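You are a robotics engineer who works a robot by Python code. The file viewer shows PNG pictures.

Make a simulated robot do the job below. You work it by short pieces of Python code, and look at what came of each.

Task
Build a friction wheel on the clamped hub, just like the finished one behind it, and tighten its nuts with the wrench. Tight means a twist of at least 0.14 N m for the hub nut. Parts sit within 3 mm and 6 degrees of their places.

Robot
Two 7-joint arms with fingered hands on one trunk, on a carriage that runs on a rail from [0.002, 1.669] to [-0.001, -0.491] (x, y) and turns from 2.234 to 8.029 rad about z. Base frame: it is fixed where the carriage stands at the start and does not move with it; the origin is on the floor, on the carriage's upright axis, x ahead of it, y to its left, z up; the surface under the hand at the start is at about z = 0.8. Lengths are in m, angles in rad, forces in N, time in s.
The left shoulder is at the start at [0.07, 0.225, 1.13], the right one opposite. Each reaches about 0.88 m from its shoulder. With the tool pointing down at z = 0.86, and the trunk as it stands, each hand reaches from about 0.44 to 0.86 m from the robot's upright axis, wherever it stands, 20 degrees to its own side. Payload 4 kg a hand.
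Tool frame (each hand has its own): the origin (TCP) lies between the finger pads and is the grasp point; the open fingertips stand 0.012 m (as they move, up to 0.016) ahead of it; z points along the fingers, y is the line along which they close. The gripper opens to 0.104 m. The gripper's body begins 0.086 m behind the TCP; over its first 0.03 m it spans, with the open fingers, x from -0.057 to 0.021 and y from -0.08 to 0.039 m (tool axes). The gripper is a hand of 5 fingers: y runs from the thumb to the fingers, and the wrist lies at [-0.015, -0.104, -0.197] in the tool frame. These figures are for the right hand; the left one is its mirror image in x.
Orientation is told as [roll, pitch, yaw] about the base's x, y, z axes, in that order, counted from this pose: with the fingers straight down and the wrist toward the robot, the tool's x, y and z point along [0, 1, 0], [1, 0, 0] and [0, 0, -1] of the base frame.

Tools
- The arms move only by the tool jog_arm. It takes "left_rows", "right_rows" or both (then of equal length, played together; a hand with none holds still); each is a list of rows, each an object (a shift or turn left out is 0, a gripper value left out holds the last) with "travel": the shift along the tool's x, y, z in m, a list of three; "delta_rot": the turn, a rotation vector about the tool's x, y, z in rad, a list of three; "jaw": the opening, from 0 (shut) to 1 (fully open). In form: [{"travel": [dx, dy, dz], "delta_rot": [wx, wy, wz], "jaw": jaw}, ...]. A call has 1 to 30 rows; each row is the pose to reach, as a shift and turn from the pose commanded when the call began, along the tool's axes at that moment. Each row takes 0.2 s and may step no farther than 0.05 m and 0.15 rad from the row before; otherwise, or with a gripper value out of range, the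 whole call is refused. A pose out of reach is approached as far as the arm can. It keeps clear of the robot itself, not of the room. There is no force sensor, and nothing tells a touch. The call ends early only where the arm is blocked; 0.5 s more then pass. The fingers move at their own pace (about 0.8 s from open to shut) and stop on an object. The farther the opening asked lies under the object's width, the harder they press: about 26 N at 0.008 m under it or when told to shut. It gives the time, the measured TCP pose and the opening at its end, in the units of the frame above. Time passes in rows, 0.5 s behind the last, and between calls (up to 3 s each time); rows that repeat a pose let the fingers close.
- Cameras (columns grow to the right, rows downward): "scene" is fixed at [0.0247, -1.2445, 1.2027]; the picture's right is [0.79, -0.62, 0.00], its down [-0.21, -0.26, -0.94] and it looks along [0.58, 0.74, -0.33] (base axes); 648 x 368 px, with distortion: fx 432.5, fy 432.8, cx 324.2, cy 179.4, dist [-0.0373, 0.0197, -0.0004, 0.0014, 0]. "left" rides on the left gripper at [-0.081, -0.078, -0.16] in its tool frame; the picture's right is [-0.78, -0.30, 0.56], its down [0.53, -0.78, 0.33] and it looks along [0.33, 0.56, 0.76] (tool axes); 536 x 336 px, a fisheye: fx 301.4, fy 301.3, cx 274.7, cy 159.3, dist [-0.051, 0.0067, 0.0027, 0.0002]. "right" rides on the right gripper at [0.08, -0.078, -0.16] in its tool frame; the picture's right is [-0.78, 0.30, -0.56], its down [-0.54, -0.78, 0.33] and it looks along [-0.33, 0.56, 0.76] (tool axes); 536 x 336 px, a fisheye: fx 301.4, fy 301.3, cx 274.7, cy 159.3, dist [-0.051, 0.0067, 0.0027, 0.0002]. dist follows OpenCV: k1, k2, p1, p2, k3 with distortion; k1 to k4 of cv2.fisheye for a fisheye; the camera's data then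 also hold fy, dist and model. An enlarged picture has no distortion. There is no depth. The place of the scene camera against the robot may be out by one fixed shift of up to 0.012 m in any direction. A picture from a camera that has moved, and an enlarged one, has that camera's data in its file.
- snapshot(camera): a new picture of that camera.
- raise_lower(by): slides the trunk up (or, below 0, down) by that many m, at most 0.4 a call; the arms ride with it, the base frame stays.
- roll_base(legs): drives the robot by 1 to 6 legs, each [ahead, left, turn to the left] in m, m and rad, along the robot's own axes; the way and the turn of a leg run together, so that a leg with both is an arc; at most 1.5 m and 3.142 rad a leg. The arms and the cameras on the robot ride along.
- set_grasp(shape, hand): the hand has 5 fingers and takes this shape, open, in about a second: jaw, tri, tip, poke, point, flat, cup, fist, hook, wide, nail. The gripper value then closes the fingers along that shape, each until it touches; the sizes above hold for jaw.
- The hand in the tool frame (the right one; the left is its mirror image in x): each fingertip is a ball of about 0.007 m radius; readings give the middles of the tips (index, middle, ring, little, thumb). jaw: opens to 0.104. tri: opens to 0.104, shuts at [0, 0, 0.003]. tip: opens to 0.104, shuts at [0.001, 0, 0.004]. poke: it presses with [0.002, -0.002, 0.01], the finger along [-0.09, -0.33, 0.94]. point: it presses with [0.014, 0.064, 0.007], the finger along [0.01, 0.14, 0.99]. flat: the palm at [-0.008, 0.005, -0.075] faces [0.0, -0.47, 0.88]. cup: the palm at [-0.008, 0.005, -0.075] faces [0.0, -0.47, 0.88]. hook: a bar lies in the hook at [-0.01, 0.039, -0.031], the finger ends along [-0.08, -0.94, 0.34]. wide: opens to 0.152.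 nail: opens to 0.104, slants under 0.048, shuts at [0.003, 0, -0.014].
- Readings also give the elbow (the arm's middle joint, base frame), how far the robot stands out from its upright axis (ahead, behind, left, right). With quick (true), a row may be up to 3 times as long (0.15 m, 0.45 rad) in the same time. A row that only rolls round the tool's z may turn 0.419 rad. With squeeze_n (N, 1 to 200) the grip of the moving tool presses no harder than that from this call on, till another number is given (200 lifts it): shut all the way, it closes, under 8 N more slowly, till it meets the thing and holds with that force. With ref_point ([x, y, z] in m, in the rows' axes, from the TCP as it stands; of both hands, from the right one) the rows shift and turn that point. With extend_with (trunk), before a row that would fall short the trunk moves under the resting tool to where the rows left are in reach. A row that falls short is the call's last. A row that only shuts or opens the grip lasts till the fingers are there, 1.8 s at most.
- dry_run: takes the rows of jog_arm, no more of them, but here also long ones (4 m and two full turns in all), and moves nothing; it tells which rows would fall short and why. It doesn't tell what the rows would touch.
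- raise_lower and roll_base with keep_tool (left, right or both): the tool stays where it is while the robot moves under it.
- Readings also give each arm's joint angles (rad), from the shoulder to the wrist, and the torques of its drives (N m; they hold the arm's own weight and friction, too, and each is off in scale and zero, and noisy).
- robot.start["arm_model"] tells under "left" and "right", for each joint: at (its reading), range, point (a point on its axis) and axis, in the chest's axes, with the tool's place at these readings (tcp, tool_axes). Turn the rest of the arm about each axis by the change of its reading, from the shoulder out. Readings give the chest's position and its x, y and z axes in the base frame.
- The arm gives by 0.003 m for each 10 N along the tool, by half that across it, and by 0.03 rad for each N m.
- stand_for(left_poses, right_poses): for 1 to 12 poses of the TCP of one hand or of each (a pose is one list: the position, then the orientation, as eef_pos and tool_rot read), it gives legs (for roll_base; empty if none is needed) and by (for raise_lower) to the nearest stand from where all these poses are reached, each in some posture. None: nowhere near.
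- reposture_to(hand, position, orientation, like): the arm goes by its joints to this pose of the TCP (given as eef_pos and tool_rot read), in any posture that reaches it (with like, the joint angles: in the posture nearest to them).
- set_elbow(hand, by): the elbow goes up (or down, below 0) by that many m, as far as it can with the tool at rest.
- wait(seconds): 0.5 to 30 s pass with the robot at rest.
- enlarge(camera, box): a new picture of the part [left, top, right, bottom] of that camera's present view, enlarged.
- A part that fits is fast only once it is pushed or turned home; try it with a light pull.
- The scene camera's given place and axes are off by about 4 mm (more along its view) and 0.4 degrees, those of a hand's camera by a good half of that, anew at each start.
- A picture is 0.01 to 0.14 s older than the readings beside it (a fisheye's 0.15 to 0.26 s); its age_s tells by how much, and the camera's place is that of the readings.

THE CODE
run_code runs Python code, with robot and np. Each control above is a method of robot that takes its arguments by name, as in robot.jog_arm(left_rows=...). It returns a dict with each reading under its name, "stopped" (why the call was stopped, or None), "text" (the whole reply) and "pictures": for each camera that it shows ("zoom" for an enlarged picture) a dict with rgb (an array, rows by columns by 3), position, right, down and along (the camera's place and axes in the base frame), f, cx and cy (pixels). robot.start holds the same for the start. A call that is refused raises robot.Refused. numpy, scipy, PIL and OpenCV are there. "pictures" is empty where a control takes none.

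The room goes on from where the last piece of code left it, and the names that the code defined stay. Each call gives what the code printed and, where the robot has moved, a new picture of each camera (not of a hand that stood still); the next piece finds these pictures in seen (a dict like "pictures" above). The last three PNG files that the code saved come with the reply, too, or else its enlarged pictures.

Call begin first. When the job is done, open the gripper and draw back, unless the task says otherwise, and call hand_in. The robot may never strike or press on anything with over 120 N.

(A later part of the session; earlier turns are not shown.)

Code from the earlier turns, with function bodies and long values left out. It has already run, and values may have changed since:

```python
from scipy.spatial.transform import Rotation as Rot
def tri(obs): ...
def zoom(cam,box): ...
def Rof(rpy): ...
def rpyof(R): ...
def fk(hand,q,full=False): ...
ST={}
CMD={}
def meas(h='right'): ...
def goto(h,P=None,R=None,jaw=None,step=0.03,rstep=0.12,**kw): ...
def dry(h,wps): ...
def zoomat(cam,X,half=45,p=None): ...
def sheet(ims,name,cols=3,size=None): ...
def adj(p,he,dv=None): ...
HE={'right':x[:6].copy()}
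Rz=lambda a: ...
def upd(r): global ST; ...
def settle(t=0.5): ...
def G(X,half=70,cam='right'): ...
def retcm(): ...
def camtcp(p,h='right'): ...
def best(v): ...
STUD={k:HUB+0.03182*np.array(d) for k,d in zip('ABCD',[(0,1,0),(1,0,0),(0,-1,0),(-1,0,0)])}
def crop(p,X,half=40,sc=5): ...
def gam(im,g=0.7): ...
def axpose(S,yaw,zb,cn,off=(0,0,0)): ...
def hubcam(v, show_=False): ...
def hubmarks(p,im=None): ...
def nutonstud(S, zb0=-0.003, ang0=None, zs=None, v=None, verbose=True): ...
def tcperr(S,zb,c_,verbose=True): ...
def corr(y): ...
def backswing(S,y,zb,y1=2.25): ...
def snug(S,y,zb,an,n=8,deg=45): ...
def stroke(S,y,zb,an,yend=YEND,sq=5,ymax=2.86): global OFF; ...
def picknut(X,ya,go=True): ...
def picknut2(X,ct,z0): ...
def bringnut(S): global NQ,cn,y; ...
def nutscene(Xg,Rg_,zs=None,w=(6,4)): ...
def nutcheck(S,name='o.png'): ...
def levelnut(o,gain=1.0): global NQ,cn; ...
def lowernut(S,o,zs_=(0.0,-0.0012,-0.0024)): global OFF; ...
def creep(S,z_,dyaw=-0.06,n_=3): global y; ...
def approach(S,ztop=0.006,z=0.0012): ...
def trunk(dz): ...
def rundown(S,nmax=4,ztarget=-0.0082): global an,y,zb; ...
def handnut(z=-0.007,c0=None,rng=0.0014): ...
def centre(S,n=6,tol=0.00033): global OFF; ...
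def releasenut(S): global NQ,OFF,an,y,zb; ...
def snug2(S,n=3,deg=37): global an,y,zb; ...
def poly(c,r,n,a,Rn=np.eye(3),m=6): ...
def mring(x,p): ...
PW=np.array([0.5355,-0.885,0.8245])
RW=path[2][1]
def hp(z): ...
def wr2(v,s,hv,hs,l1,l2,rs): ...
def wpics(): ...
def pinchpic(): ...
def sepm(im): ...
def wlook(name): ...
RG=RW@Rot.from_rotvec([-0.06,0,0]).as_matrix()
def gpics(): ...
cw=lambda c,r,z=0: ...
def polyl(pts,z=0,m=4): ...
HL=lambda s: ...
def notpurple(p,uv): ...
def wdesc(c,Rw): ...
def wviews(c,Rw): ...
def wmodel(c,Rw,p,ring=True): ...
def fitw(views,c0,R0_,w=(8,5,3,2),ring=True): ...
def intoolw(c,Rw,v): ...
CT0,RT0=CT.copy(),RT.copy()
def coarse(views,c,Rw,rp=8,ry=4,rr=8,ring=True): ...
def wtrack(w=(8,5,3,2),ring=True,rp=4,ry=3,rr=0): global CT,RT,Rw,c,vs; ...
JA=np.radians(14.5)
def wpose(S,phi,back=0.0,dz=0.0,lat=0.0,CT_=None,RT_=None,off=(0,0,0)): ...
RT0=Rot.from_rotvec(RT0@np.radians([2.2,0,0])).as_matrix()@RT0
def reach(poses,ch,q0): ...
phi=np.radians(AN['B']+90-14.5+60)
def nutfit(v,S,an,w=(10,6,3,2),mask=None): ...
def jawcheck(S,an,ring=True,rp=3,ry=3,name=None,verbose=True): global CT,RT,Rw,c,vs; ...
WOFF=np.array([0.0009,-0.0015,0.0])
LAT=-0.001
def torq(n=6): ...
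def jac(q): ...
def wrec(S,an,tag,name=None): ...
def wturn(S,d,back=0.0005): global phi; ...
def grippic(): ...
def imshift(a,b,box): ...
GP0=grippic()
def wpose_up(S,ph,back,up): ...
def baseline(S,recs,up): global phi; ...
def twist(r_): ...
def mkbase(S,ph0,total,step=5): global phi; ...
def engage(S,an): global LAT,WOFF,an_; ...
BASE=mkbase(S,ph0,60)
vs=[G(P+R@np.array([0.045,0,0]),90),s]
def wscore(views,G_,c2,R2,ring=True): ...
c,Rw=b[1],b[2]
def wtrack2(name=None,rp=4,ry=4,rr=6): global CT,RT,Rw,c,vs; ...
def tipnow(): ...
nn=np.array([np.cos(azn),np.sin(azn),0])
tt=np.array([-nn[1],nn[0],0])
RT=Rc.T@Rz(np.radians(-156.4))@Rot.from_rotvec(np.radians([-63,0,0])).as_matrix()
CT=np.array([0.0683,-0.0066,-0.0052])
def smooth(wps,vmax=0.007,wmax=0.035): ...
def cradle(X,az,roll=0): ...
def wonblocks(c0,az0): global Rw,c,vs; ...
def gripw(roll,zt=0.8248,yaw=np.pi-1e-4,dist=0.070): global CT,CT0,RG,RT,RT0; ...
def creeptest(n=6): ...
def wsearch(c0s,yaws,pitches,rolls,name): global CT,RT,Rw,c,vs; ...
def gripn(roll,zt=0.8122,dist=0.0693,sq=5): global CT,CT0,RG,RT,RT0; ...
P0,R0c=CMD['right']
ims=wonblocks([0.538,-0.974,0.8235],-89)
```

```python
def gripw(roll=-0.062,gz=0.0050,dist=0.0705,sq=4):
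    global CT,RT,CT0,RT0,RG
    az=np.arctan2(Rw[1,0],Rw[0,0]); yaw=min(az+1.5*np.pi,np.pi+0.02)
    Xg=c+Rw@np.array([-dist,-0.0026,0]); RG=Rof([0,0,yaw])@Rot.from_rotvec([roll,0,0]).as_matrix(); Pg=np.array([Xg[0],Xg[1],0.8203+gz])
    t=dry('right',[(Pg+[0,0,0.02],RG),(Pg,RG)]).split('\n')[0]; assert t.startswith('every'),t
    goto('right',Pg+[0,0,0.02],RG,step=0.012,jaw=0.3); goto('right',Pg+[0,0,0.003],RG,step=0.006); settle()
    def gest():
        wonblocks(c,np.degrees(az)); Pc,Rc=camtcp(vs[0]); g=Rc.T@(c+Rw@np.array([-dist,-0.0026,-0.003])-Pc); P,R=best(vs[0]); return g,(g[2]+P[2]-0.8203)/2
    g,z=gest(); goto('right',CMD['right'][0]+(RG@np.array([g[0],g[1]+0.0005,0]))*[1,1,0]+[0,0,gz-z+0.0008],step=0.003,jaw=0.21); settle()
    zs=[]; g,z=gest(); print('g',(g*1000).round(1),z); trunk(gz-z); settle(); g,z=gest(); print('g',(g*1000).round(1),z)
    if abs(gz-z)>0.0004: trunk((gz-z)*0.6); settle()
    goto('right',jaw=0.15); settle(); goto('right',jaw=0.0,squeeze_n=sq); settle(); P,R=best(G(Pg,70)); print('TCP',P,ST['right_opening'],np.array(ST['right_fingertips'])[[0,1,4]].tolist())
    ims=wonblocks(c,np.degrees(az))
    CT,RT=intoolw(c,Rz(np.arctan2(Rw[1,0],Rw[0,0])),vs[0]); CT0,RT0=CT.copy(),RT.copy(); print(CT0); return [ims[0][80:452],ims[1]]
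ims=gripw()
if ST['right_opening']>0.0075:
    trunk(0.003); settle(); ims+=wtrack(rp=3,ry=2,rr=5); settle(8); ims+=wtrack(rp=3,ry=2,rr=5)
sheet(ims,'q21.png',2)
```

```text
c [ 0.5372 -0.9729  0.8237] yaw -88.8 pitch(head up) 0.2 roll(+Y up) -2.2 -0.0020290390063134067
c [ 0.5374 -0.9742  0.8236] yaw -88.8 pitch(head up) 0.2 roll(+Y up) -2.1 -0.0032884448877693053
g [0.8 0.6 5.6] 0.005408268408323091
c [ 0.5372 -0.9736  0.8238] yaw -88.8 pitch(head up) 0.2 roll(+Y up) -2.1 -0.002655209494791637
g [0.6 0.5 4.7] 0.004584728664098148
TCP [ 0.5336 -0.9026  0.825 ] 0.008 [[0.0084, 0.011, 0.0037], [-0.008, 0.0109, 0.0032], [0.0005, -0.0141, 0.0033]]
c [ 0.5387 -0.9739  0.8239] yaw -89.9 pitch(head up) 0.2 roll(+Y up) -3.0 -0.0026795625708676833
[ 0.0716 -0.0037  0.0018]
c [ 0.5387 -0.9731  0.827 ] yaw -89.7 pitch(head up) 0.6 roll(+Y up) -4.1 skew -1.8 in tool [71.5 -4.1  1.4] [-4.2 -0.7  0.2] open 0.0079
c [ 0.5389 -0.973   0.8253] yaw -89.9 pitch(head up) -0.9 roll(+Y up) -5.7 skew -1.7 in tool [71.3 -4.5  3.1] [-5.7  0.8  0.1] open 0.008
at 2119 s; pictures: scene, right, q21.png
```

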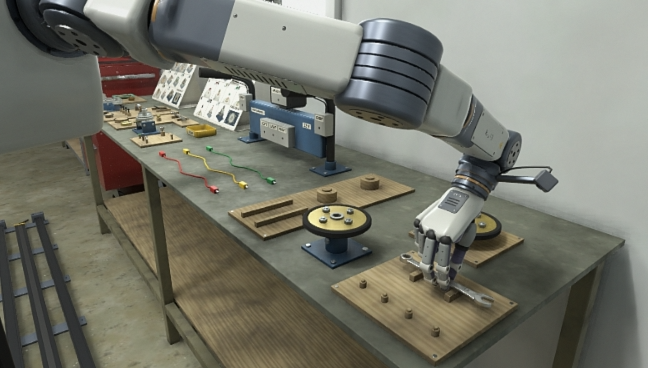

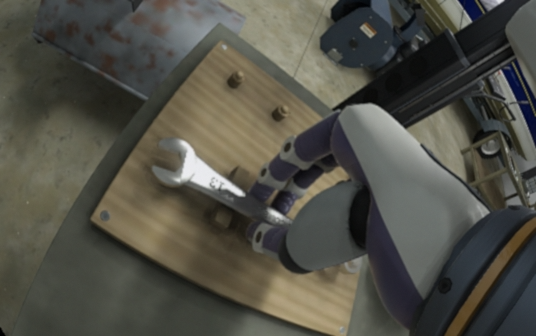

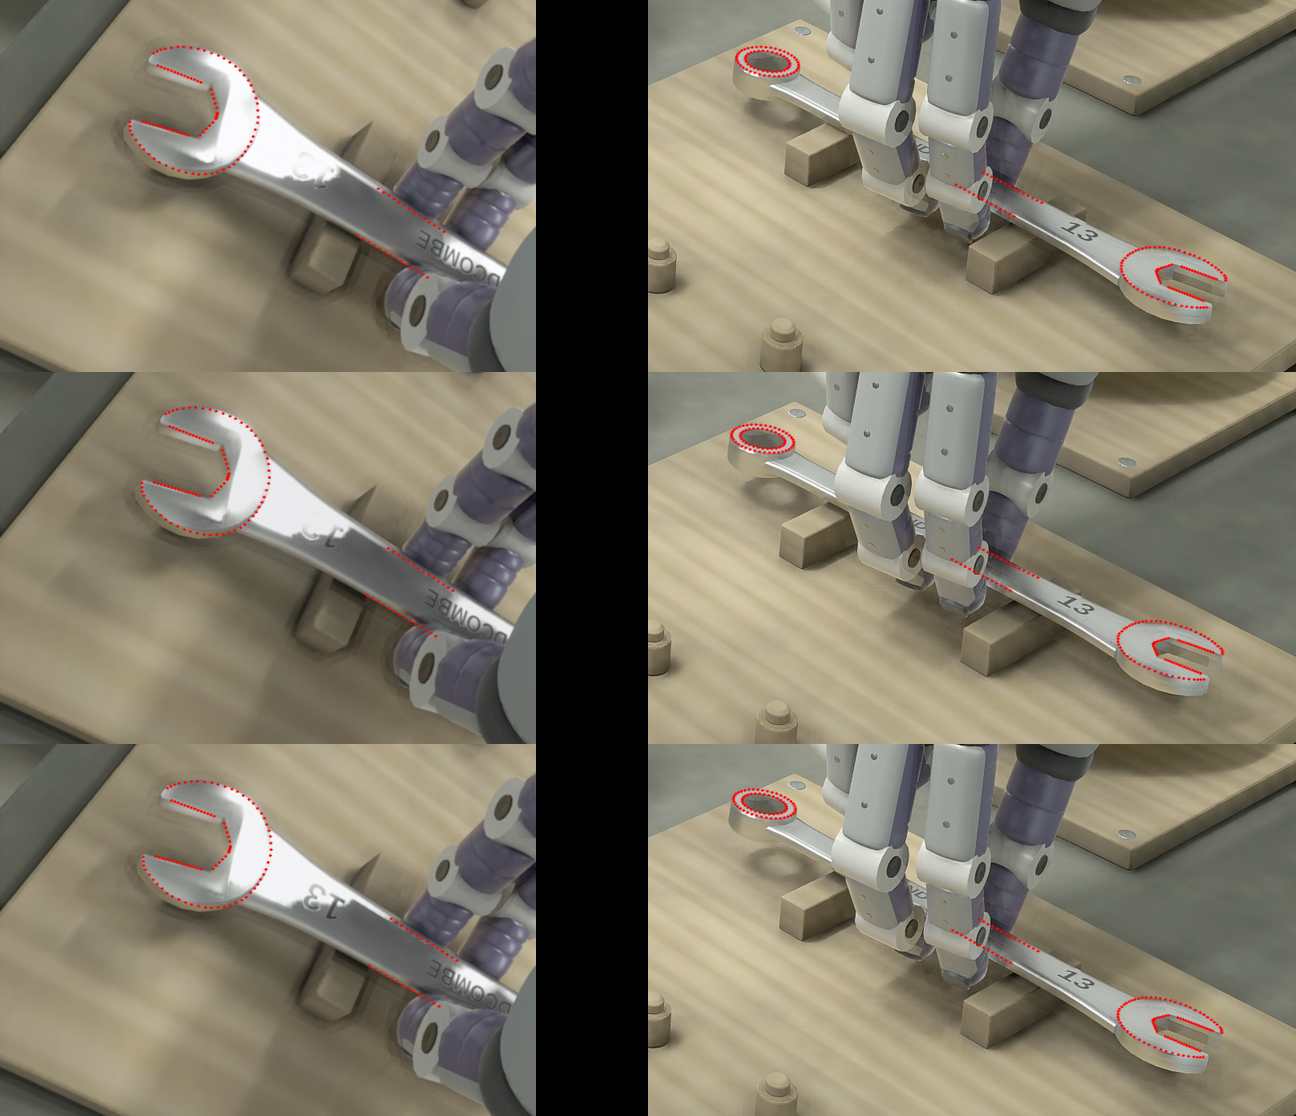

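```python
def regrip(droll,dz=0.0,sq=4,down=0.003):
    global CT,RT,CT0,RT0,RG
    trunk(-down); settle(); goto('right',jaw=0.17); settle()
    P,R=CMD['right']; piv=P+R@np.array([0,0,0.004]); RG=R@Rot.from_rotvec([droll,0,0]).as_matrix(); 
    if droll: goto('right',piv-RG@np.array([0,0,0.004]),RG); settle()
    wonblocks(c,np.degrees(np.arctan2(Rw[1,0],Rw[0,0]))); Pc,Rc=camtcp(vs[0]); g=Rc.T@(c+Rw@np.array([-0.071,-0.0026,-0.003])-Pc); P,R=best(vs[0]); z=(g[2]+P[2]-0.8203)/2; print('g',(g*1000).round(1),z)
    if abs(0.005+dz-z)>0.0002: trunk(0.005+dz-z); settle()
    goto('right',jaw=0.0,squeeze_n=sq); settle(); P,R=best(G(PW,70)); print('TCP',P,rpyof(R).round(3),ST['right_opening'],np.array(ST['right_fingertips'])[[0,1,4]].tolist())
    ims=wonblocks(c,np.degrees(np.arctan2(Rw[1,0],Rw[0,0])))
    CT,RT=intoolw(c,Rz(np.arctan2(Rw[1,0],Rw[0,0])),vs[0]); CT0,RT0=CT.copy(),RT.copy(); print(CT0); ims=[ims[1]]
    if ST['right_opening']>0.0072:
        trunk(0.003); settle()
        for k in range(4):
            ims+=wtrack(rp=3,ry=2,rr=5)[1:]
            if abs(np.degrees(np.arcsin(Rw[2,1]))+2.1)>6 or k==3: break
            settle(7)
    sheet(ims,'q22.png',3)
regrip(-0.025)
```

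```text
c [ 0.542  -0.9739  0.8226] yaw -88.6 pitch(head up) 0.1 roll(+Y up) -2.2 -0.00370432225284473
g [ 0.1 -3.2  5.6] 0.0054754896374335504
TCP [ 0.5342 -0.9026  0.8251] [ 0.    -0.088 -3.123] 0.0083 [[0.0098, 0.0104, 0.0038], [-0.0081, 0.0121, 0.0034], [0.0005, -0.0136, 0.0031]]
c [ 0.5406 -0.9742  0.8236] yaw -88.3 pitch(head up) 0.3 roll(+Y up) 0.4 -0.0036821055112779446
[ 0.0711 -0.0047  0.0009]
c [ 0.5404 -0.9736  0.8266] yaw -88.6 pitch(head up) 0.4 roll(+Y up) 0.8 skew -2.7 in tool [70.7 -4.9  0.4] [ 0.9 -0.4 -0.3] open 0.0083
c [ 0.5398 -0.9735  0.827 ] yaw -90.4 pitch(head up) 1.6 roll(+Y up) 0.8 skew -3.0 in tool [70.6 -4.2  0. ] [ 0.8 -1.5 -2.2] open 0.0079
c [ 0.5409 -0.9732  0.8275] yaw -89.5 pitch(head up) 2.0 roll(+Y up) 0.4 skew -3.1 in tool [70.4 -5.3 -0.6] [ 0.5 -2.  -1.2] open 0.0069
c [ 0.5409 -0.9732  0.8275] yaw -89.5 pitch(head up) 2.1 roll(+Y up) 0.3 skew -3.1 in tool [70.3 -5.3 -0.6] [ 0.4 -2.  -1.3] open 0.0069
at 2148 s; pictures: scene, q22.png
```

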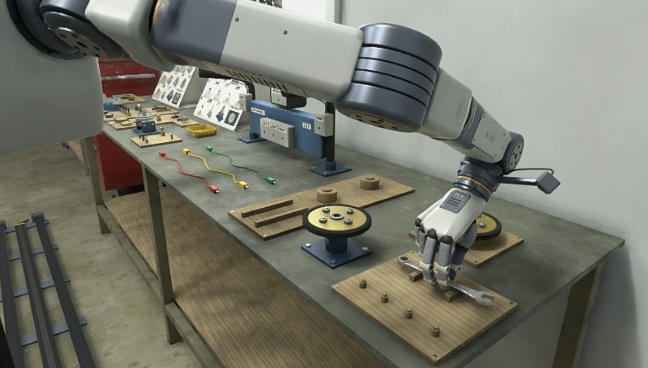

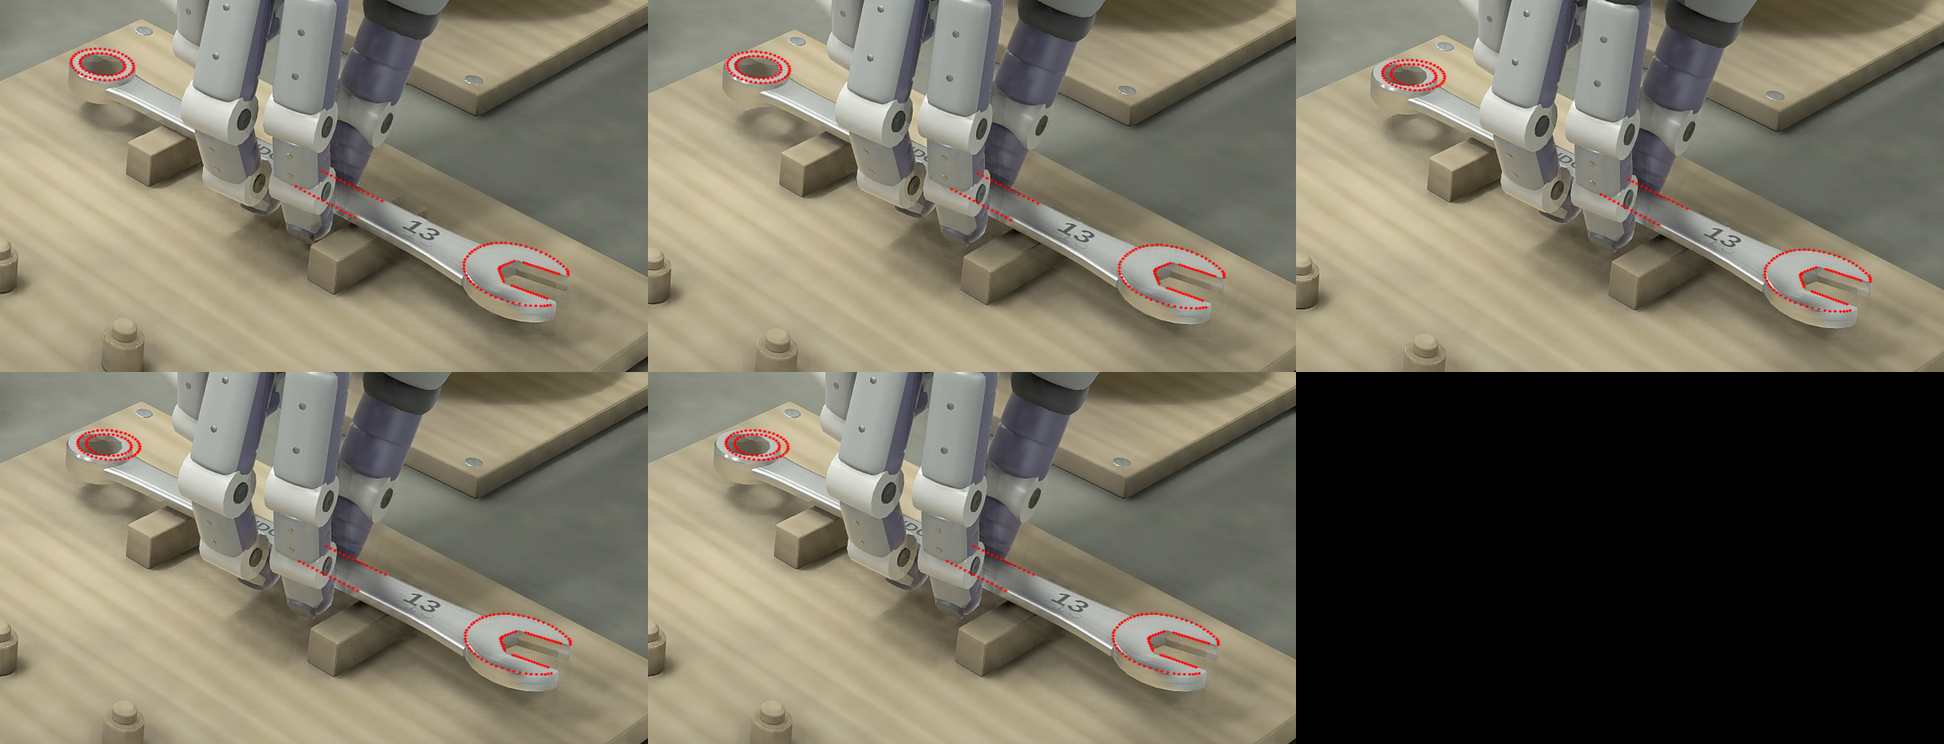

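```python
trunk(0.004); settle(); ims=wtrack(rp=3,ry=2,rr=5)[1:]+[gam(grippic())]; print(ST['right_fingertips']); settle(4); ims+=wtrack(rp=3,ry=2,rr=5)[1:]+[gam(grippic())]; sheet(ims+[gam(GP0)],'q23.png',3)
```

```text
c [ 0.5402 -0.9737  0.8325] yaw -88.3 pitch(head up) 1.4 roll(+Y up) 1.2 skew -0.7 in tool [70.3 -5.4 -0.7] [ 1.3 -1.5 -0.1] open 0.0069
[[0.0098, 0.0104, 0.0038], [-0.0085, 0.0119, 0.004], [-0.0245, -0.0061, -0.062], [-0.0369, -0.0065, -0.068], [0.0005, -0.0136, 0.0031]]
c [ 0.54   -0.9737  0.832 ] yaw -88.6 pitch(head up) 1.2 roll(+Y up) 0.6 skew -2.9 in tool [70.3 -5.2 -0.3] [ 0.7 -1.3 -0.4] open 0.0069
at 2154 s; pictures: scene, right, left, q23.png
```

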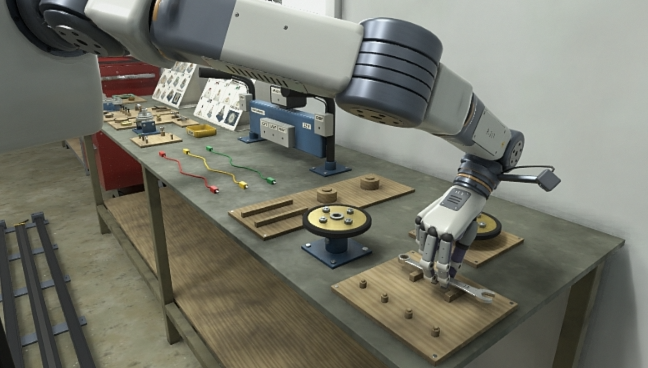

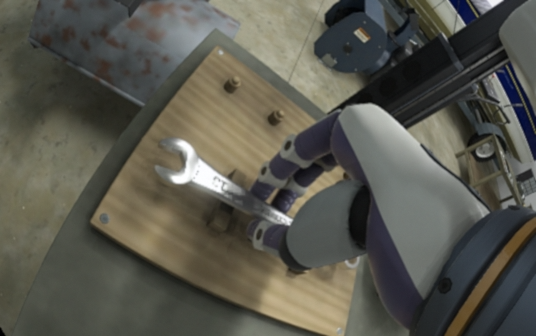

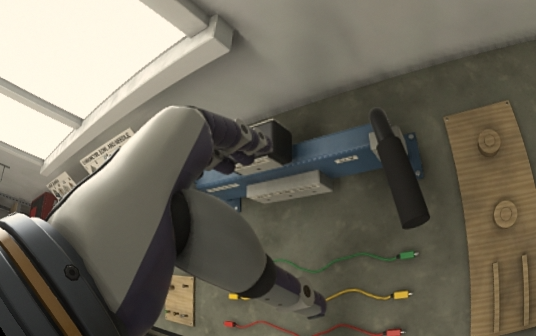

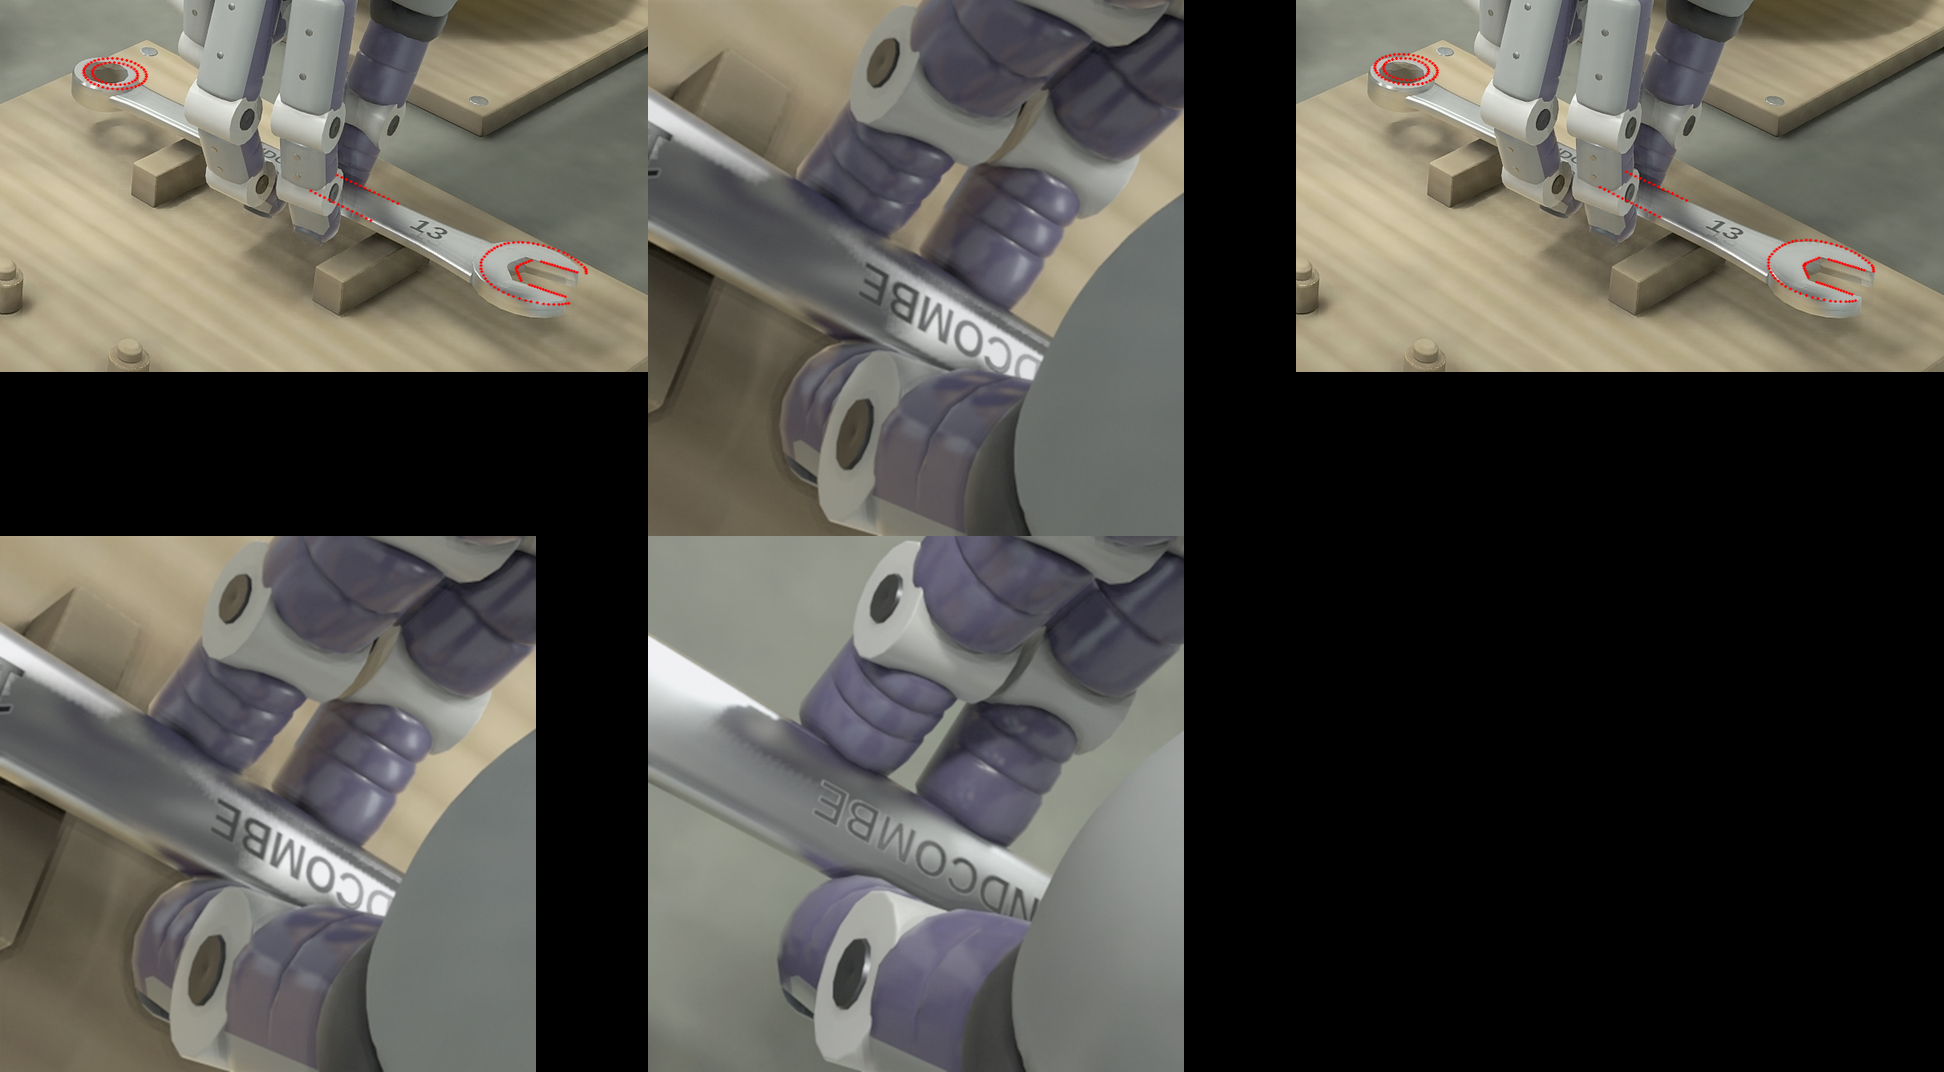

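```python
def settrue():
    global CT0,RT0
    CT0=CT.copy(); RT0=RT@Rot.from_rotvec(np.radians([2.1,0,0])).as_matrix()
def gripok(o): 
    ok=abs(o['roll']+2)<8 and ST['right_opening']>0.0055
    if not ok: print('GRIP CHANGED'); sheet(o['ims'],'e.png',3)
    return ok
def engage(S,an):
    global LAT,WOFF
    ja=np.array([np.cos(phi+JA),np.sin(phi+JA),0])
    goto('right',*wpose(S,phi,0.020,0.006,LAT,off=WOFF),step=0.006); settle(); o=jawcheck(S,an,rp=3,ry=3)
    if not gripok(o): return False
    WOFF=WOFF+ja*(o['back']-0.020); WOFF[2]-=np.clip(o['z']-0.006+0.0008,-0.002,0.003); LAT-=o['lat']+0.00045
    goto('right',*wpose(S,phi,0.019,0.0,LAT,off=WOFF),step=0.002)
    for k in range(5):
        goto('right',*wpose(S,phi,0.0155,0.0,LAT,off=WOFF),step=0.0015); settle(); o=jawcheck(S,an); e=o['lat']+0.00045
        if not gripok(o): return False
        if abs(e)<0.0004 and o['z']<0.0007: break
        LAT-=e*0.8
        if o['z']>0.0003: WOFF[2]-=o['z']
        goto('right',*wpose(S,phi,0.0178,0.0,LAT,off=WOFF),step=0.0015)
    if abs(e)>=0.0006 or abs(o['da'])>5 or not -0.0025<o['z']<0.0015: sheet(o['ims'],'e.png',3); print('not lined up'); return False
    goto('right',*wpose(S,phi,0.0095,0.0,LAT,off=WOFF),step=0.0013); settle(); o=jawcheck(S,an); ims=o['ims'][:1]
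    if o['back']>0.0112: sheet(o['ims'],'e.png',3); print('stuck at the tips'); return False
    goto('right',*wpose(S,phi,0.0014,0.0,LAT,off=WOFF),step=0.0016); settle(); o=jawcheck(S,an); sheet(ims+o['ims'],'e.png',4)
    return o['back']<0.003
settrue(); S=STUD['B']; an=np.radians(19); phi=BASE[0]['phic']; LAT=-0.0008; WOFF=np.array([0.0009,-0.0015,0.0])
zc=wpose(S,phi)[0][2]-fk('right',BASE[0]['q0'])[0][2]; print('chest for baseline',zc,ST['chest position'])
dzt=np.clip(zc-ST['chest position'][2],-0.003,0.03)
if dzt>0.002: trunk(dzt)
goto('right',np.r_[CMD['right'][0][:2],0.905],step=0.015)
P1,R1=wpose(S,phi,0.020,0.028,LAT,off=WOFF); goto('right',P1,R1,step=0.018,rstep=0.1)
ok=engage(S,an); print(ok,ST['time'])
```

```text
chest for baseline 1.232009867188487 [0.0009, -0.4851, 1.2266]
back 16.07 lat -3.59 z 0.74 | jaw-nut -1.7 nut 21.0 phi -145.2 pitch -3.1 roll -5.8 skew 0.8 CT [70.1 -5.   5.4] open 0.0057
back 16.16 lat 3.33 z -7.01 | jaw-nut 0.7 nut 20.6 phi -143.2 pitch -6.2 roll -2.4 skew 0.4 CT [71.  -8.2  9.1] open 0.0021
GRIP CHANGED
False 2163.8
at 2164 s; pictures: scene, right, left, e.png
```

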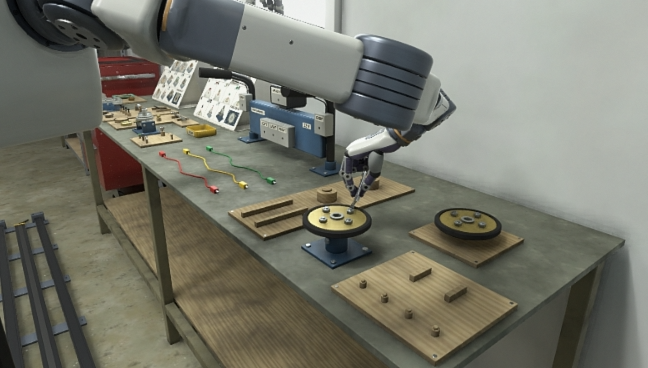

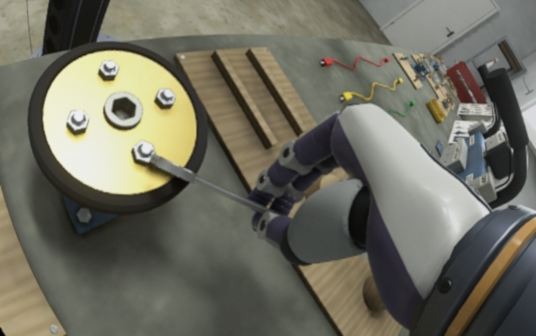

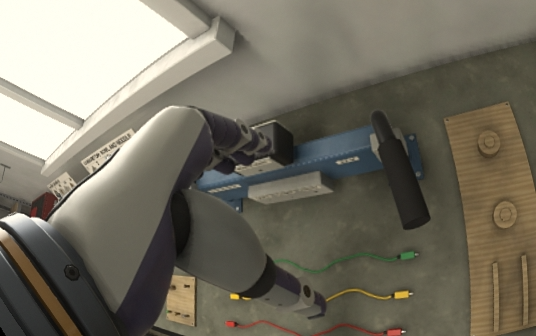

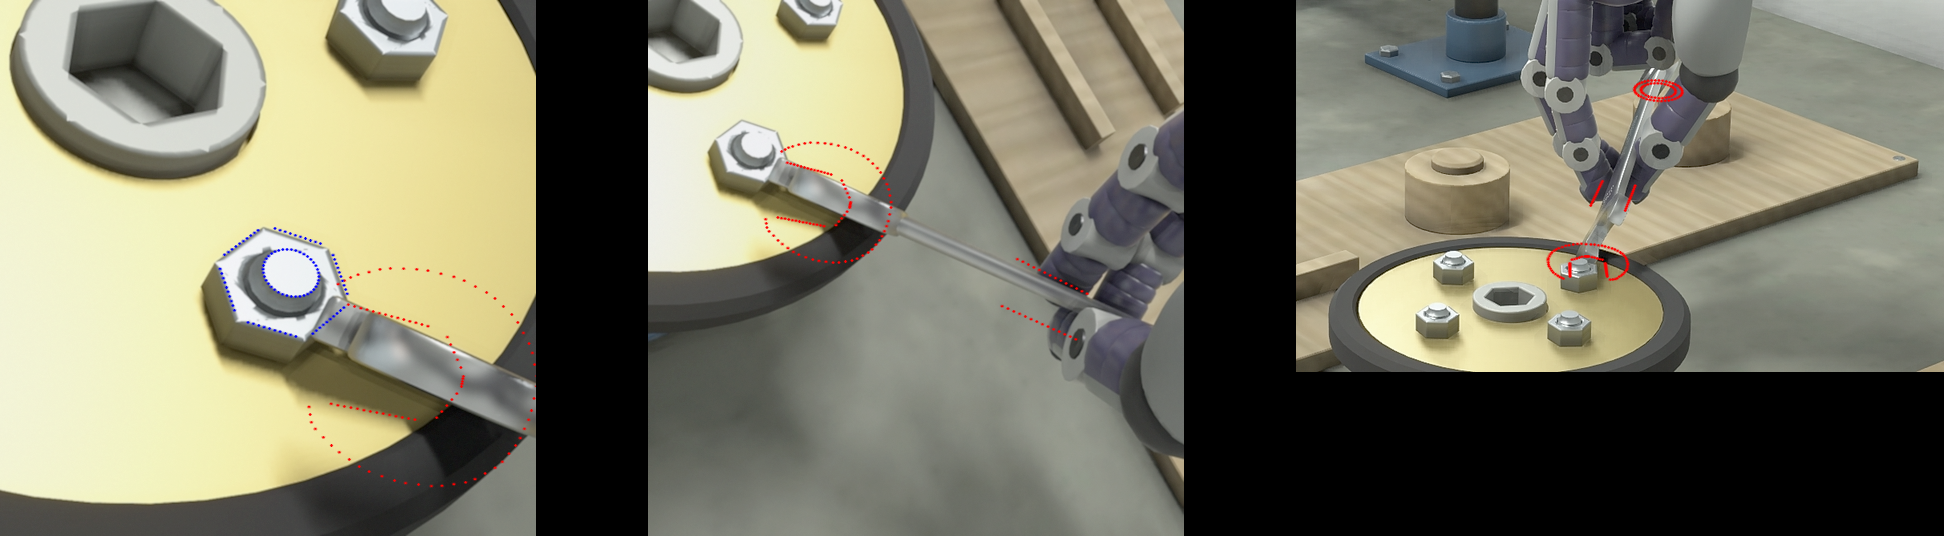

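```python
def look3(name):
    P,R=meas(); v=G(P+R@np.array([0.04,0,0]),100); s=adj(zoomat('scene',P+R@np.array([0.02,0,0]),54),HE['scene']); return v,s
v1,s1=look3(''); P,R=meas(); print(P,ST['right_opening'],ST['right_fingertips'])
goto('right',CMD['right'][0]-R[:,0]*[0.002,0.002,0],step=0.001); trunk(0.004); settle(1.0); v2,s2=look3(''); print(ST['right_opening'])
sheet([gam(v1['rgb'])[80:452],gam(s1['rgb']),gam(v2['rgb'])[80:452],gam(s2['rgb'])],'q24.png',2)
```

```text
[ 0.588  -0.6366  0.881 ] 0.0021 [[0.008, 0.0046, 0.0035], [-0.0076, 0.0061, 0.0028], [-0.0245, -0.0061, -0.062], [-0.0369, -0.0065, -0.068], [0.0008, -0.0062, 0.0024]]
0.0022
at 2167 s; pictures: scene, right, left, q24.png
```

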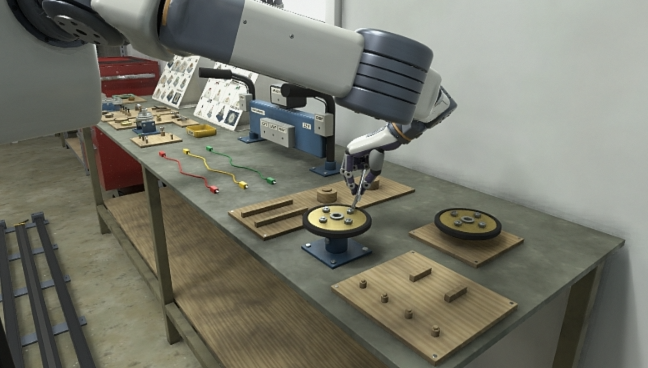

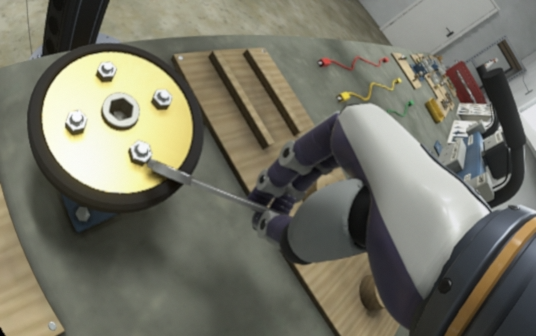

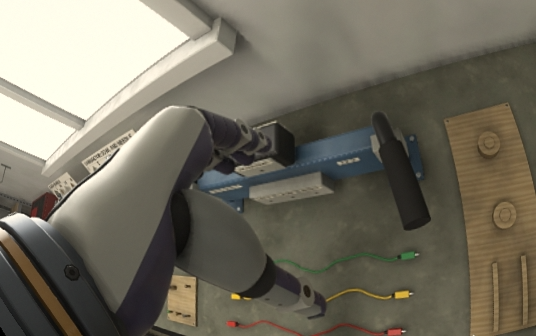

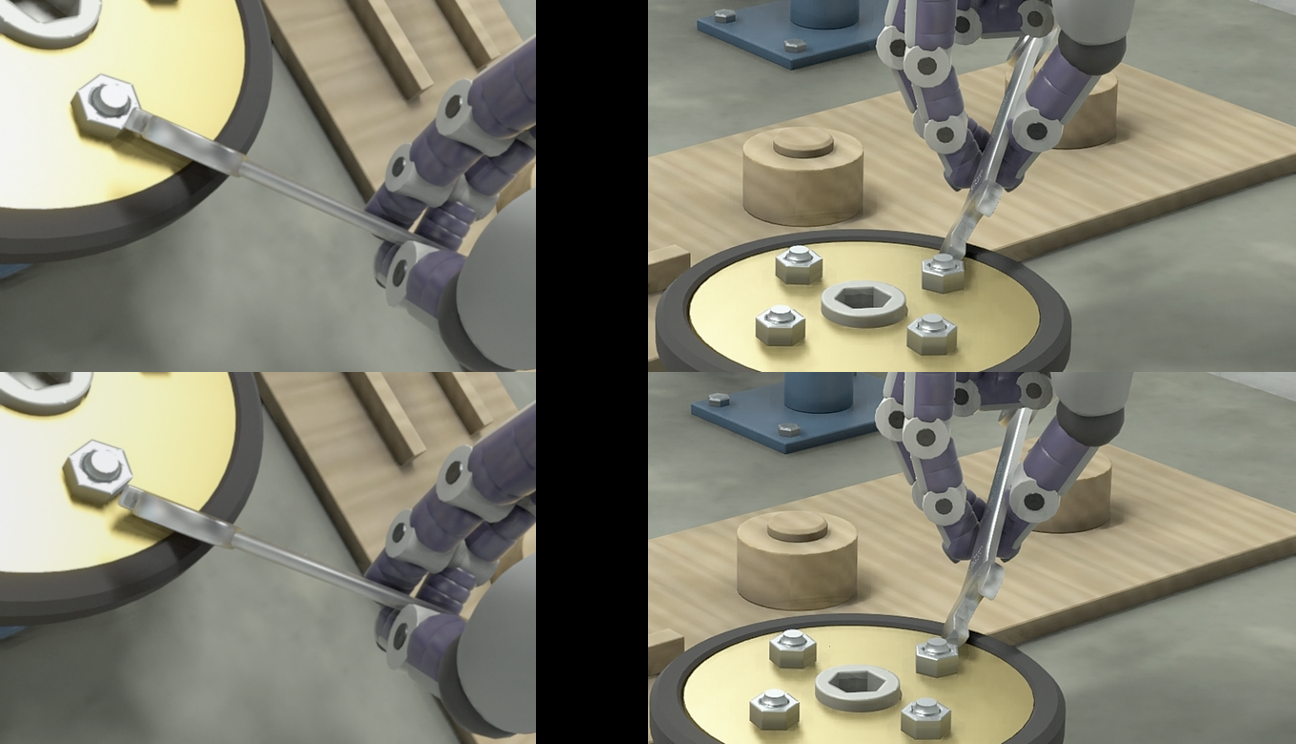

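```python
Xa,e=tri([(v2,(128,497-372+80)),(s2,(950-648,637-372))]); print('lower tip',Xa,e)
bstc=[]
c0s=[Xa-Rz(np.radians(218))@Rot.from_rotvec(np.radians([0,6,0])).as_matrix()@Rot.from_rotvec(np.radians([65,0,0])).as_matrix()@np.array([0.0112,-0.0052,-0.003])]
wsearch(c0s,[216,219,222],[-3,-7],[58,66,74],'q25.png')
TIPN=np.array([0.0113,-0.0052,-0.003]); print('tip',c+Rw@TIPN-S)
Pc,Rc=CMD['right']; ax=Rw[:,0]*[1,1,0]; ax/=np.linalg.norm(ax)
for a in (-20,-30):
    Q=Rot.from_rotvec(ax*np.radians(a)).as_matrix(); H=c+Rw@np.array([-0.07,-0.0026,-0.003]); print(a,dry('right',[(H+Q@(Pc-H),Q@Rc)]).split('\n')[0])
```

```text
lower tip [ 0.5282 -0.689   0.8749] [0.0015, 0.0015]
5.43 c [ 0.5348 -0.6809  0.876 ] yaw -140.2 pitch(head up) -4.2 roll(+Y up) 59.9 roll by atan 60.1 CoM in tool [ 0.9 -1.4  6.8]
tip [ 0.0071  0.0031 -0.0079]
-20 every row is in reach
-30 every row is in reach
at 2167 s; pictures: scene, q25.png
```

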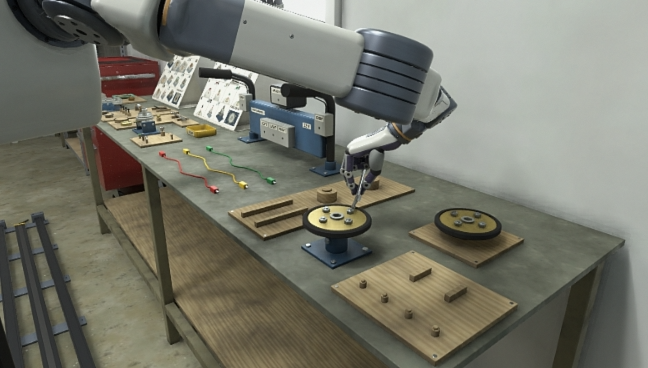

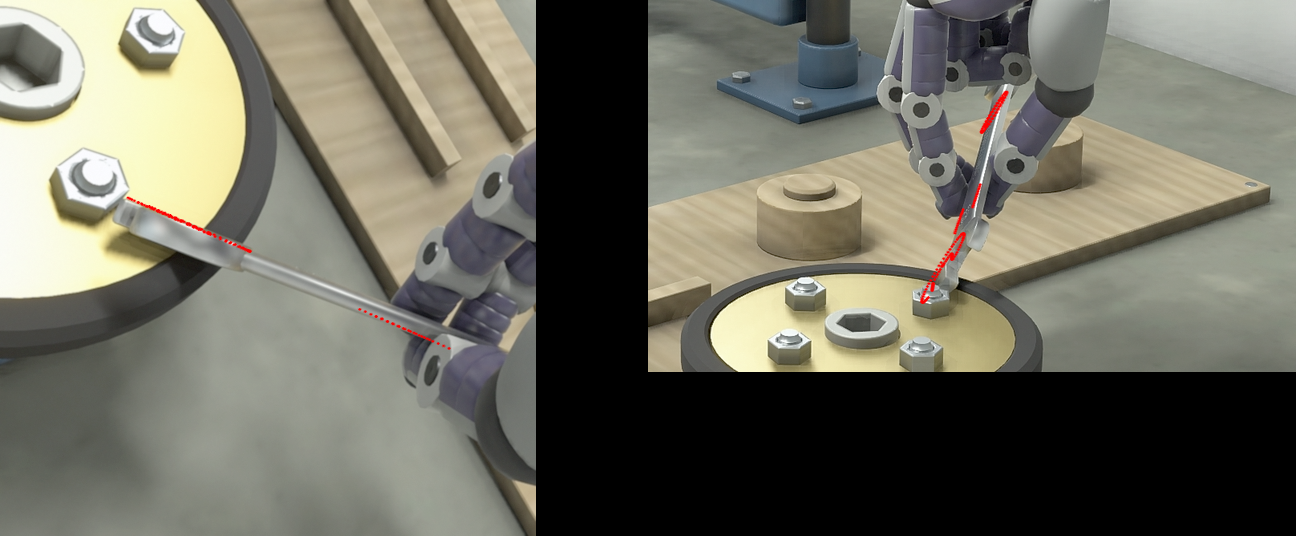

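```python
P,R=best(v2); H=P+R@np.array([0,0,-0.004]); ax=np.array([np.cos(np.radians(221)),np.sin(np.radians(221)),0]); Pc,Rc=CMD['right']
low=Xa-ax*0.013+[0,0,-0.006]
Q=Rot.from_rotvec(ax*np.radians(-18)).as_matrix(); P2=low+Q@(Pc-low); R2=Q@Rc
Q2=Rz(np.radians(-14)); P3=Xa+Q2@(P2-Xa)+np.array([0.0005,0.0015,0]); R3=Q2@R2
print(P2-Pc,dry('right',[(P2,R2),(P3,R3)]).split('\n')[0])
goto('right',P3,R3,step=0.002,rstep=0.03); settle(); v3,s3=look3(''); print(ST['right_opening'])
vn=G(S,45); sn=crop(adj(zoomat('scene',S,54),HE['scene']),S+[0.008,0,0.004],67,4)
sheet([gam(v3['rgb']),gam(vn['rgb']),gam(sn['rgb']),gam(s3['rgb'])],'q26.png',4)
```

```text
[ 0.003  -0.0034 -0.0011] every row is in reach
0.0022
at 2170 s; pictures: scene, right
```

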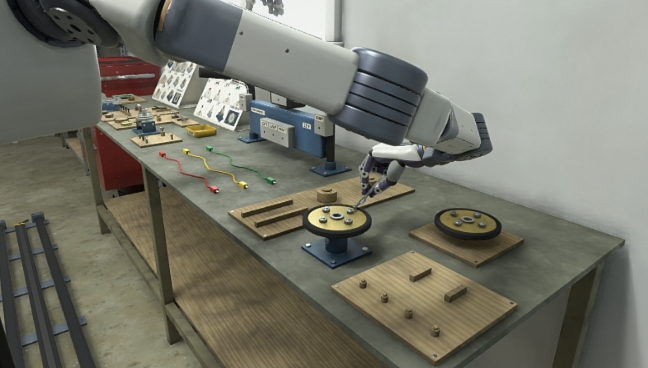

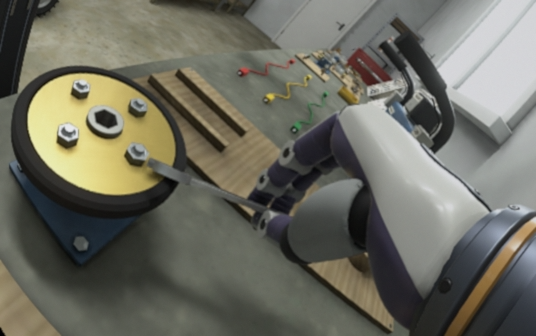

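View /workdir/runs/start0/q26.png

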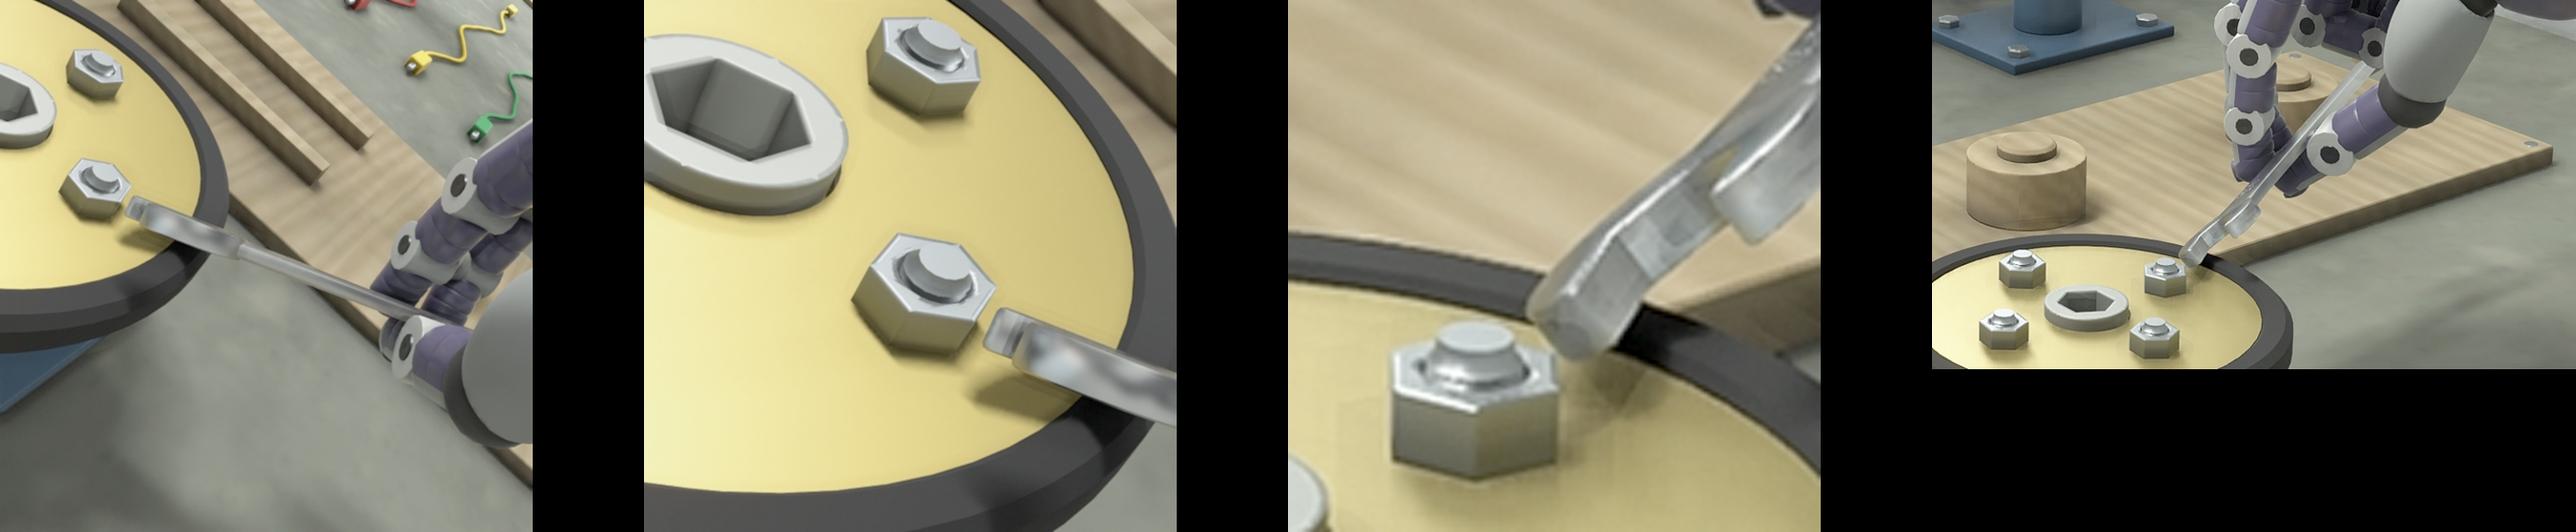

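```python
for a_,b_ in (((346,347),(294,360)),((355,313),(254,320))):
    X,e=tri([(vn,a_),(sn,b_)]); d=X-S; print((d*1000).round(1),'out %.1f side %.1f'%(d@nn*1e3,d@tt*1e3),e)
FB=[130,120,300,240]
def fixpic(): return zoom('right',[140,110,290,260])['rgb']
f0=fixpic(); ax=np.array([np.cos(np.radians(207)),np.sin(np.radians(207)),0])
goto('right',CMD['right'][0]+ax*0.004,step=0.001); settle()
def three():
    vn=G(S,45); sn=crop(adj(zoomat('scene',S,54),HE['scene']),S+[0.008,0,0.004],67,4); return vn,sn,[gam(vn['rgb']),gam(sn['rgb']),gam(fixpic())]
vn,sn,ims=three(); sheet(ims+[gam(f0)],'q27.png',2)
```

```text
[10.1 -1.1 -3.9] out 9.2 side -4.4 [0.0002, 0.0002]
[ 7.9  1.1 -0.8] out 7.9 side -1.5 [0.0003, 0.0003]
at 2172 s; pictures: scene, right, q27.png
```

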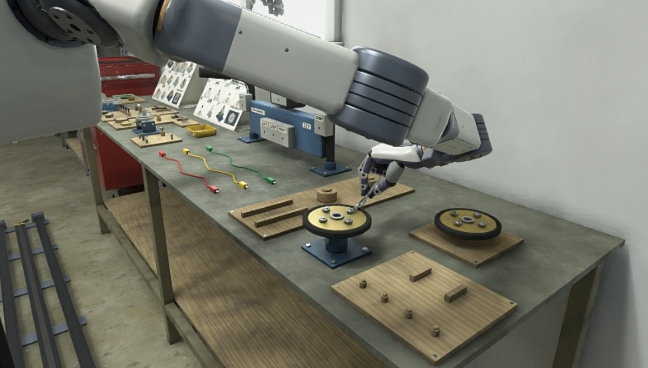

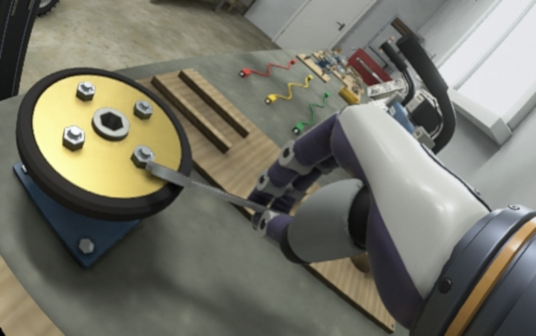

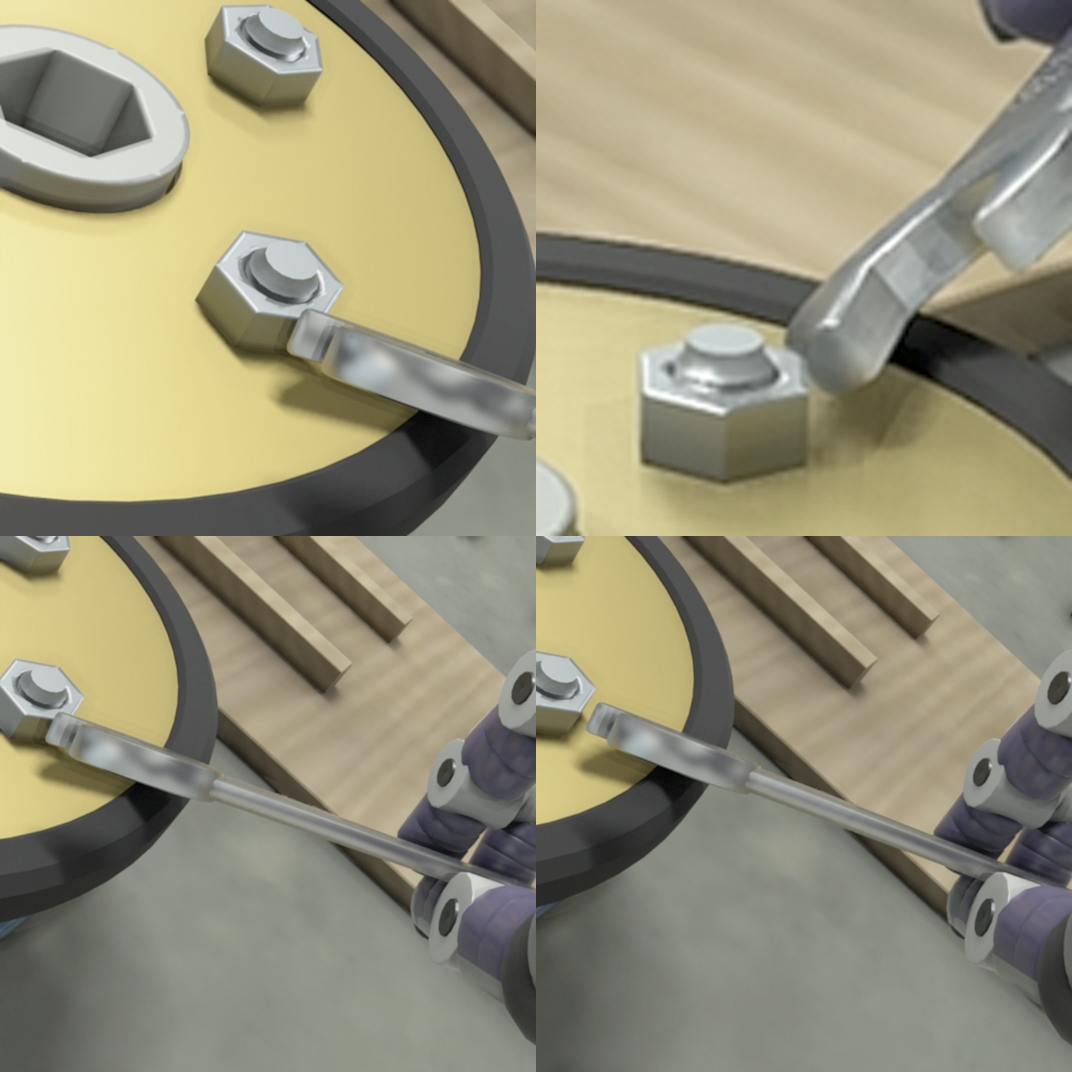

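```python
import inspect
S=STUD['B'] if isinstance(STUD,dict) else STUD[1]
vn,sn,ims=three(); sheet(ims,'a1.png',3)
r=robot.snapshot(camera='right'); from PIL import Image
Image.fromarray(r['pictures']['right']['rgb']).resize((1072,672)).save('a2.png')
P,R=meas(); s=zoomat('scene',P+R@np.array([0.02,0,0]),110); Image.fromarray(gam(s['rgb'])).save('a3.png')
```

```text
at 2172 s; pictures: a1.png, a2.png, a3.png
```

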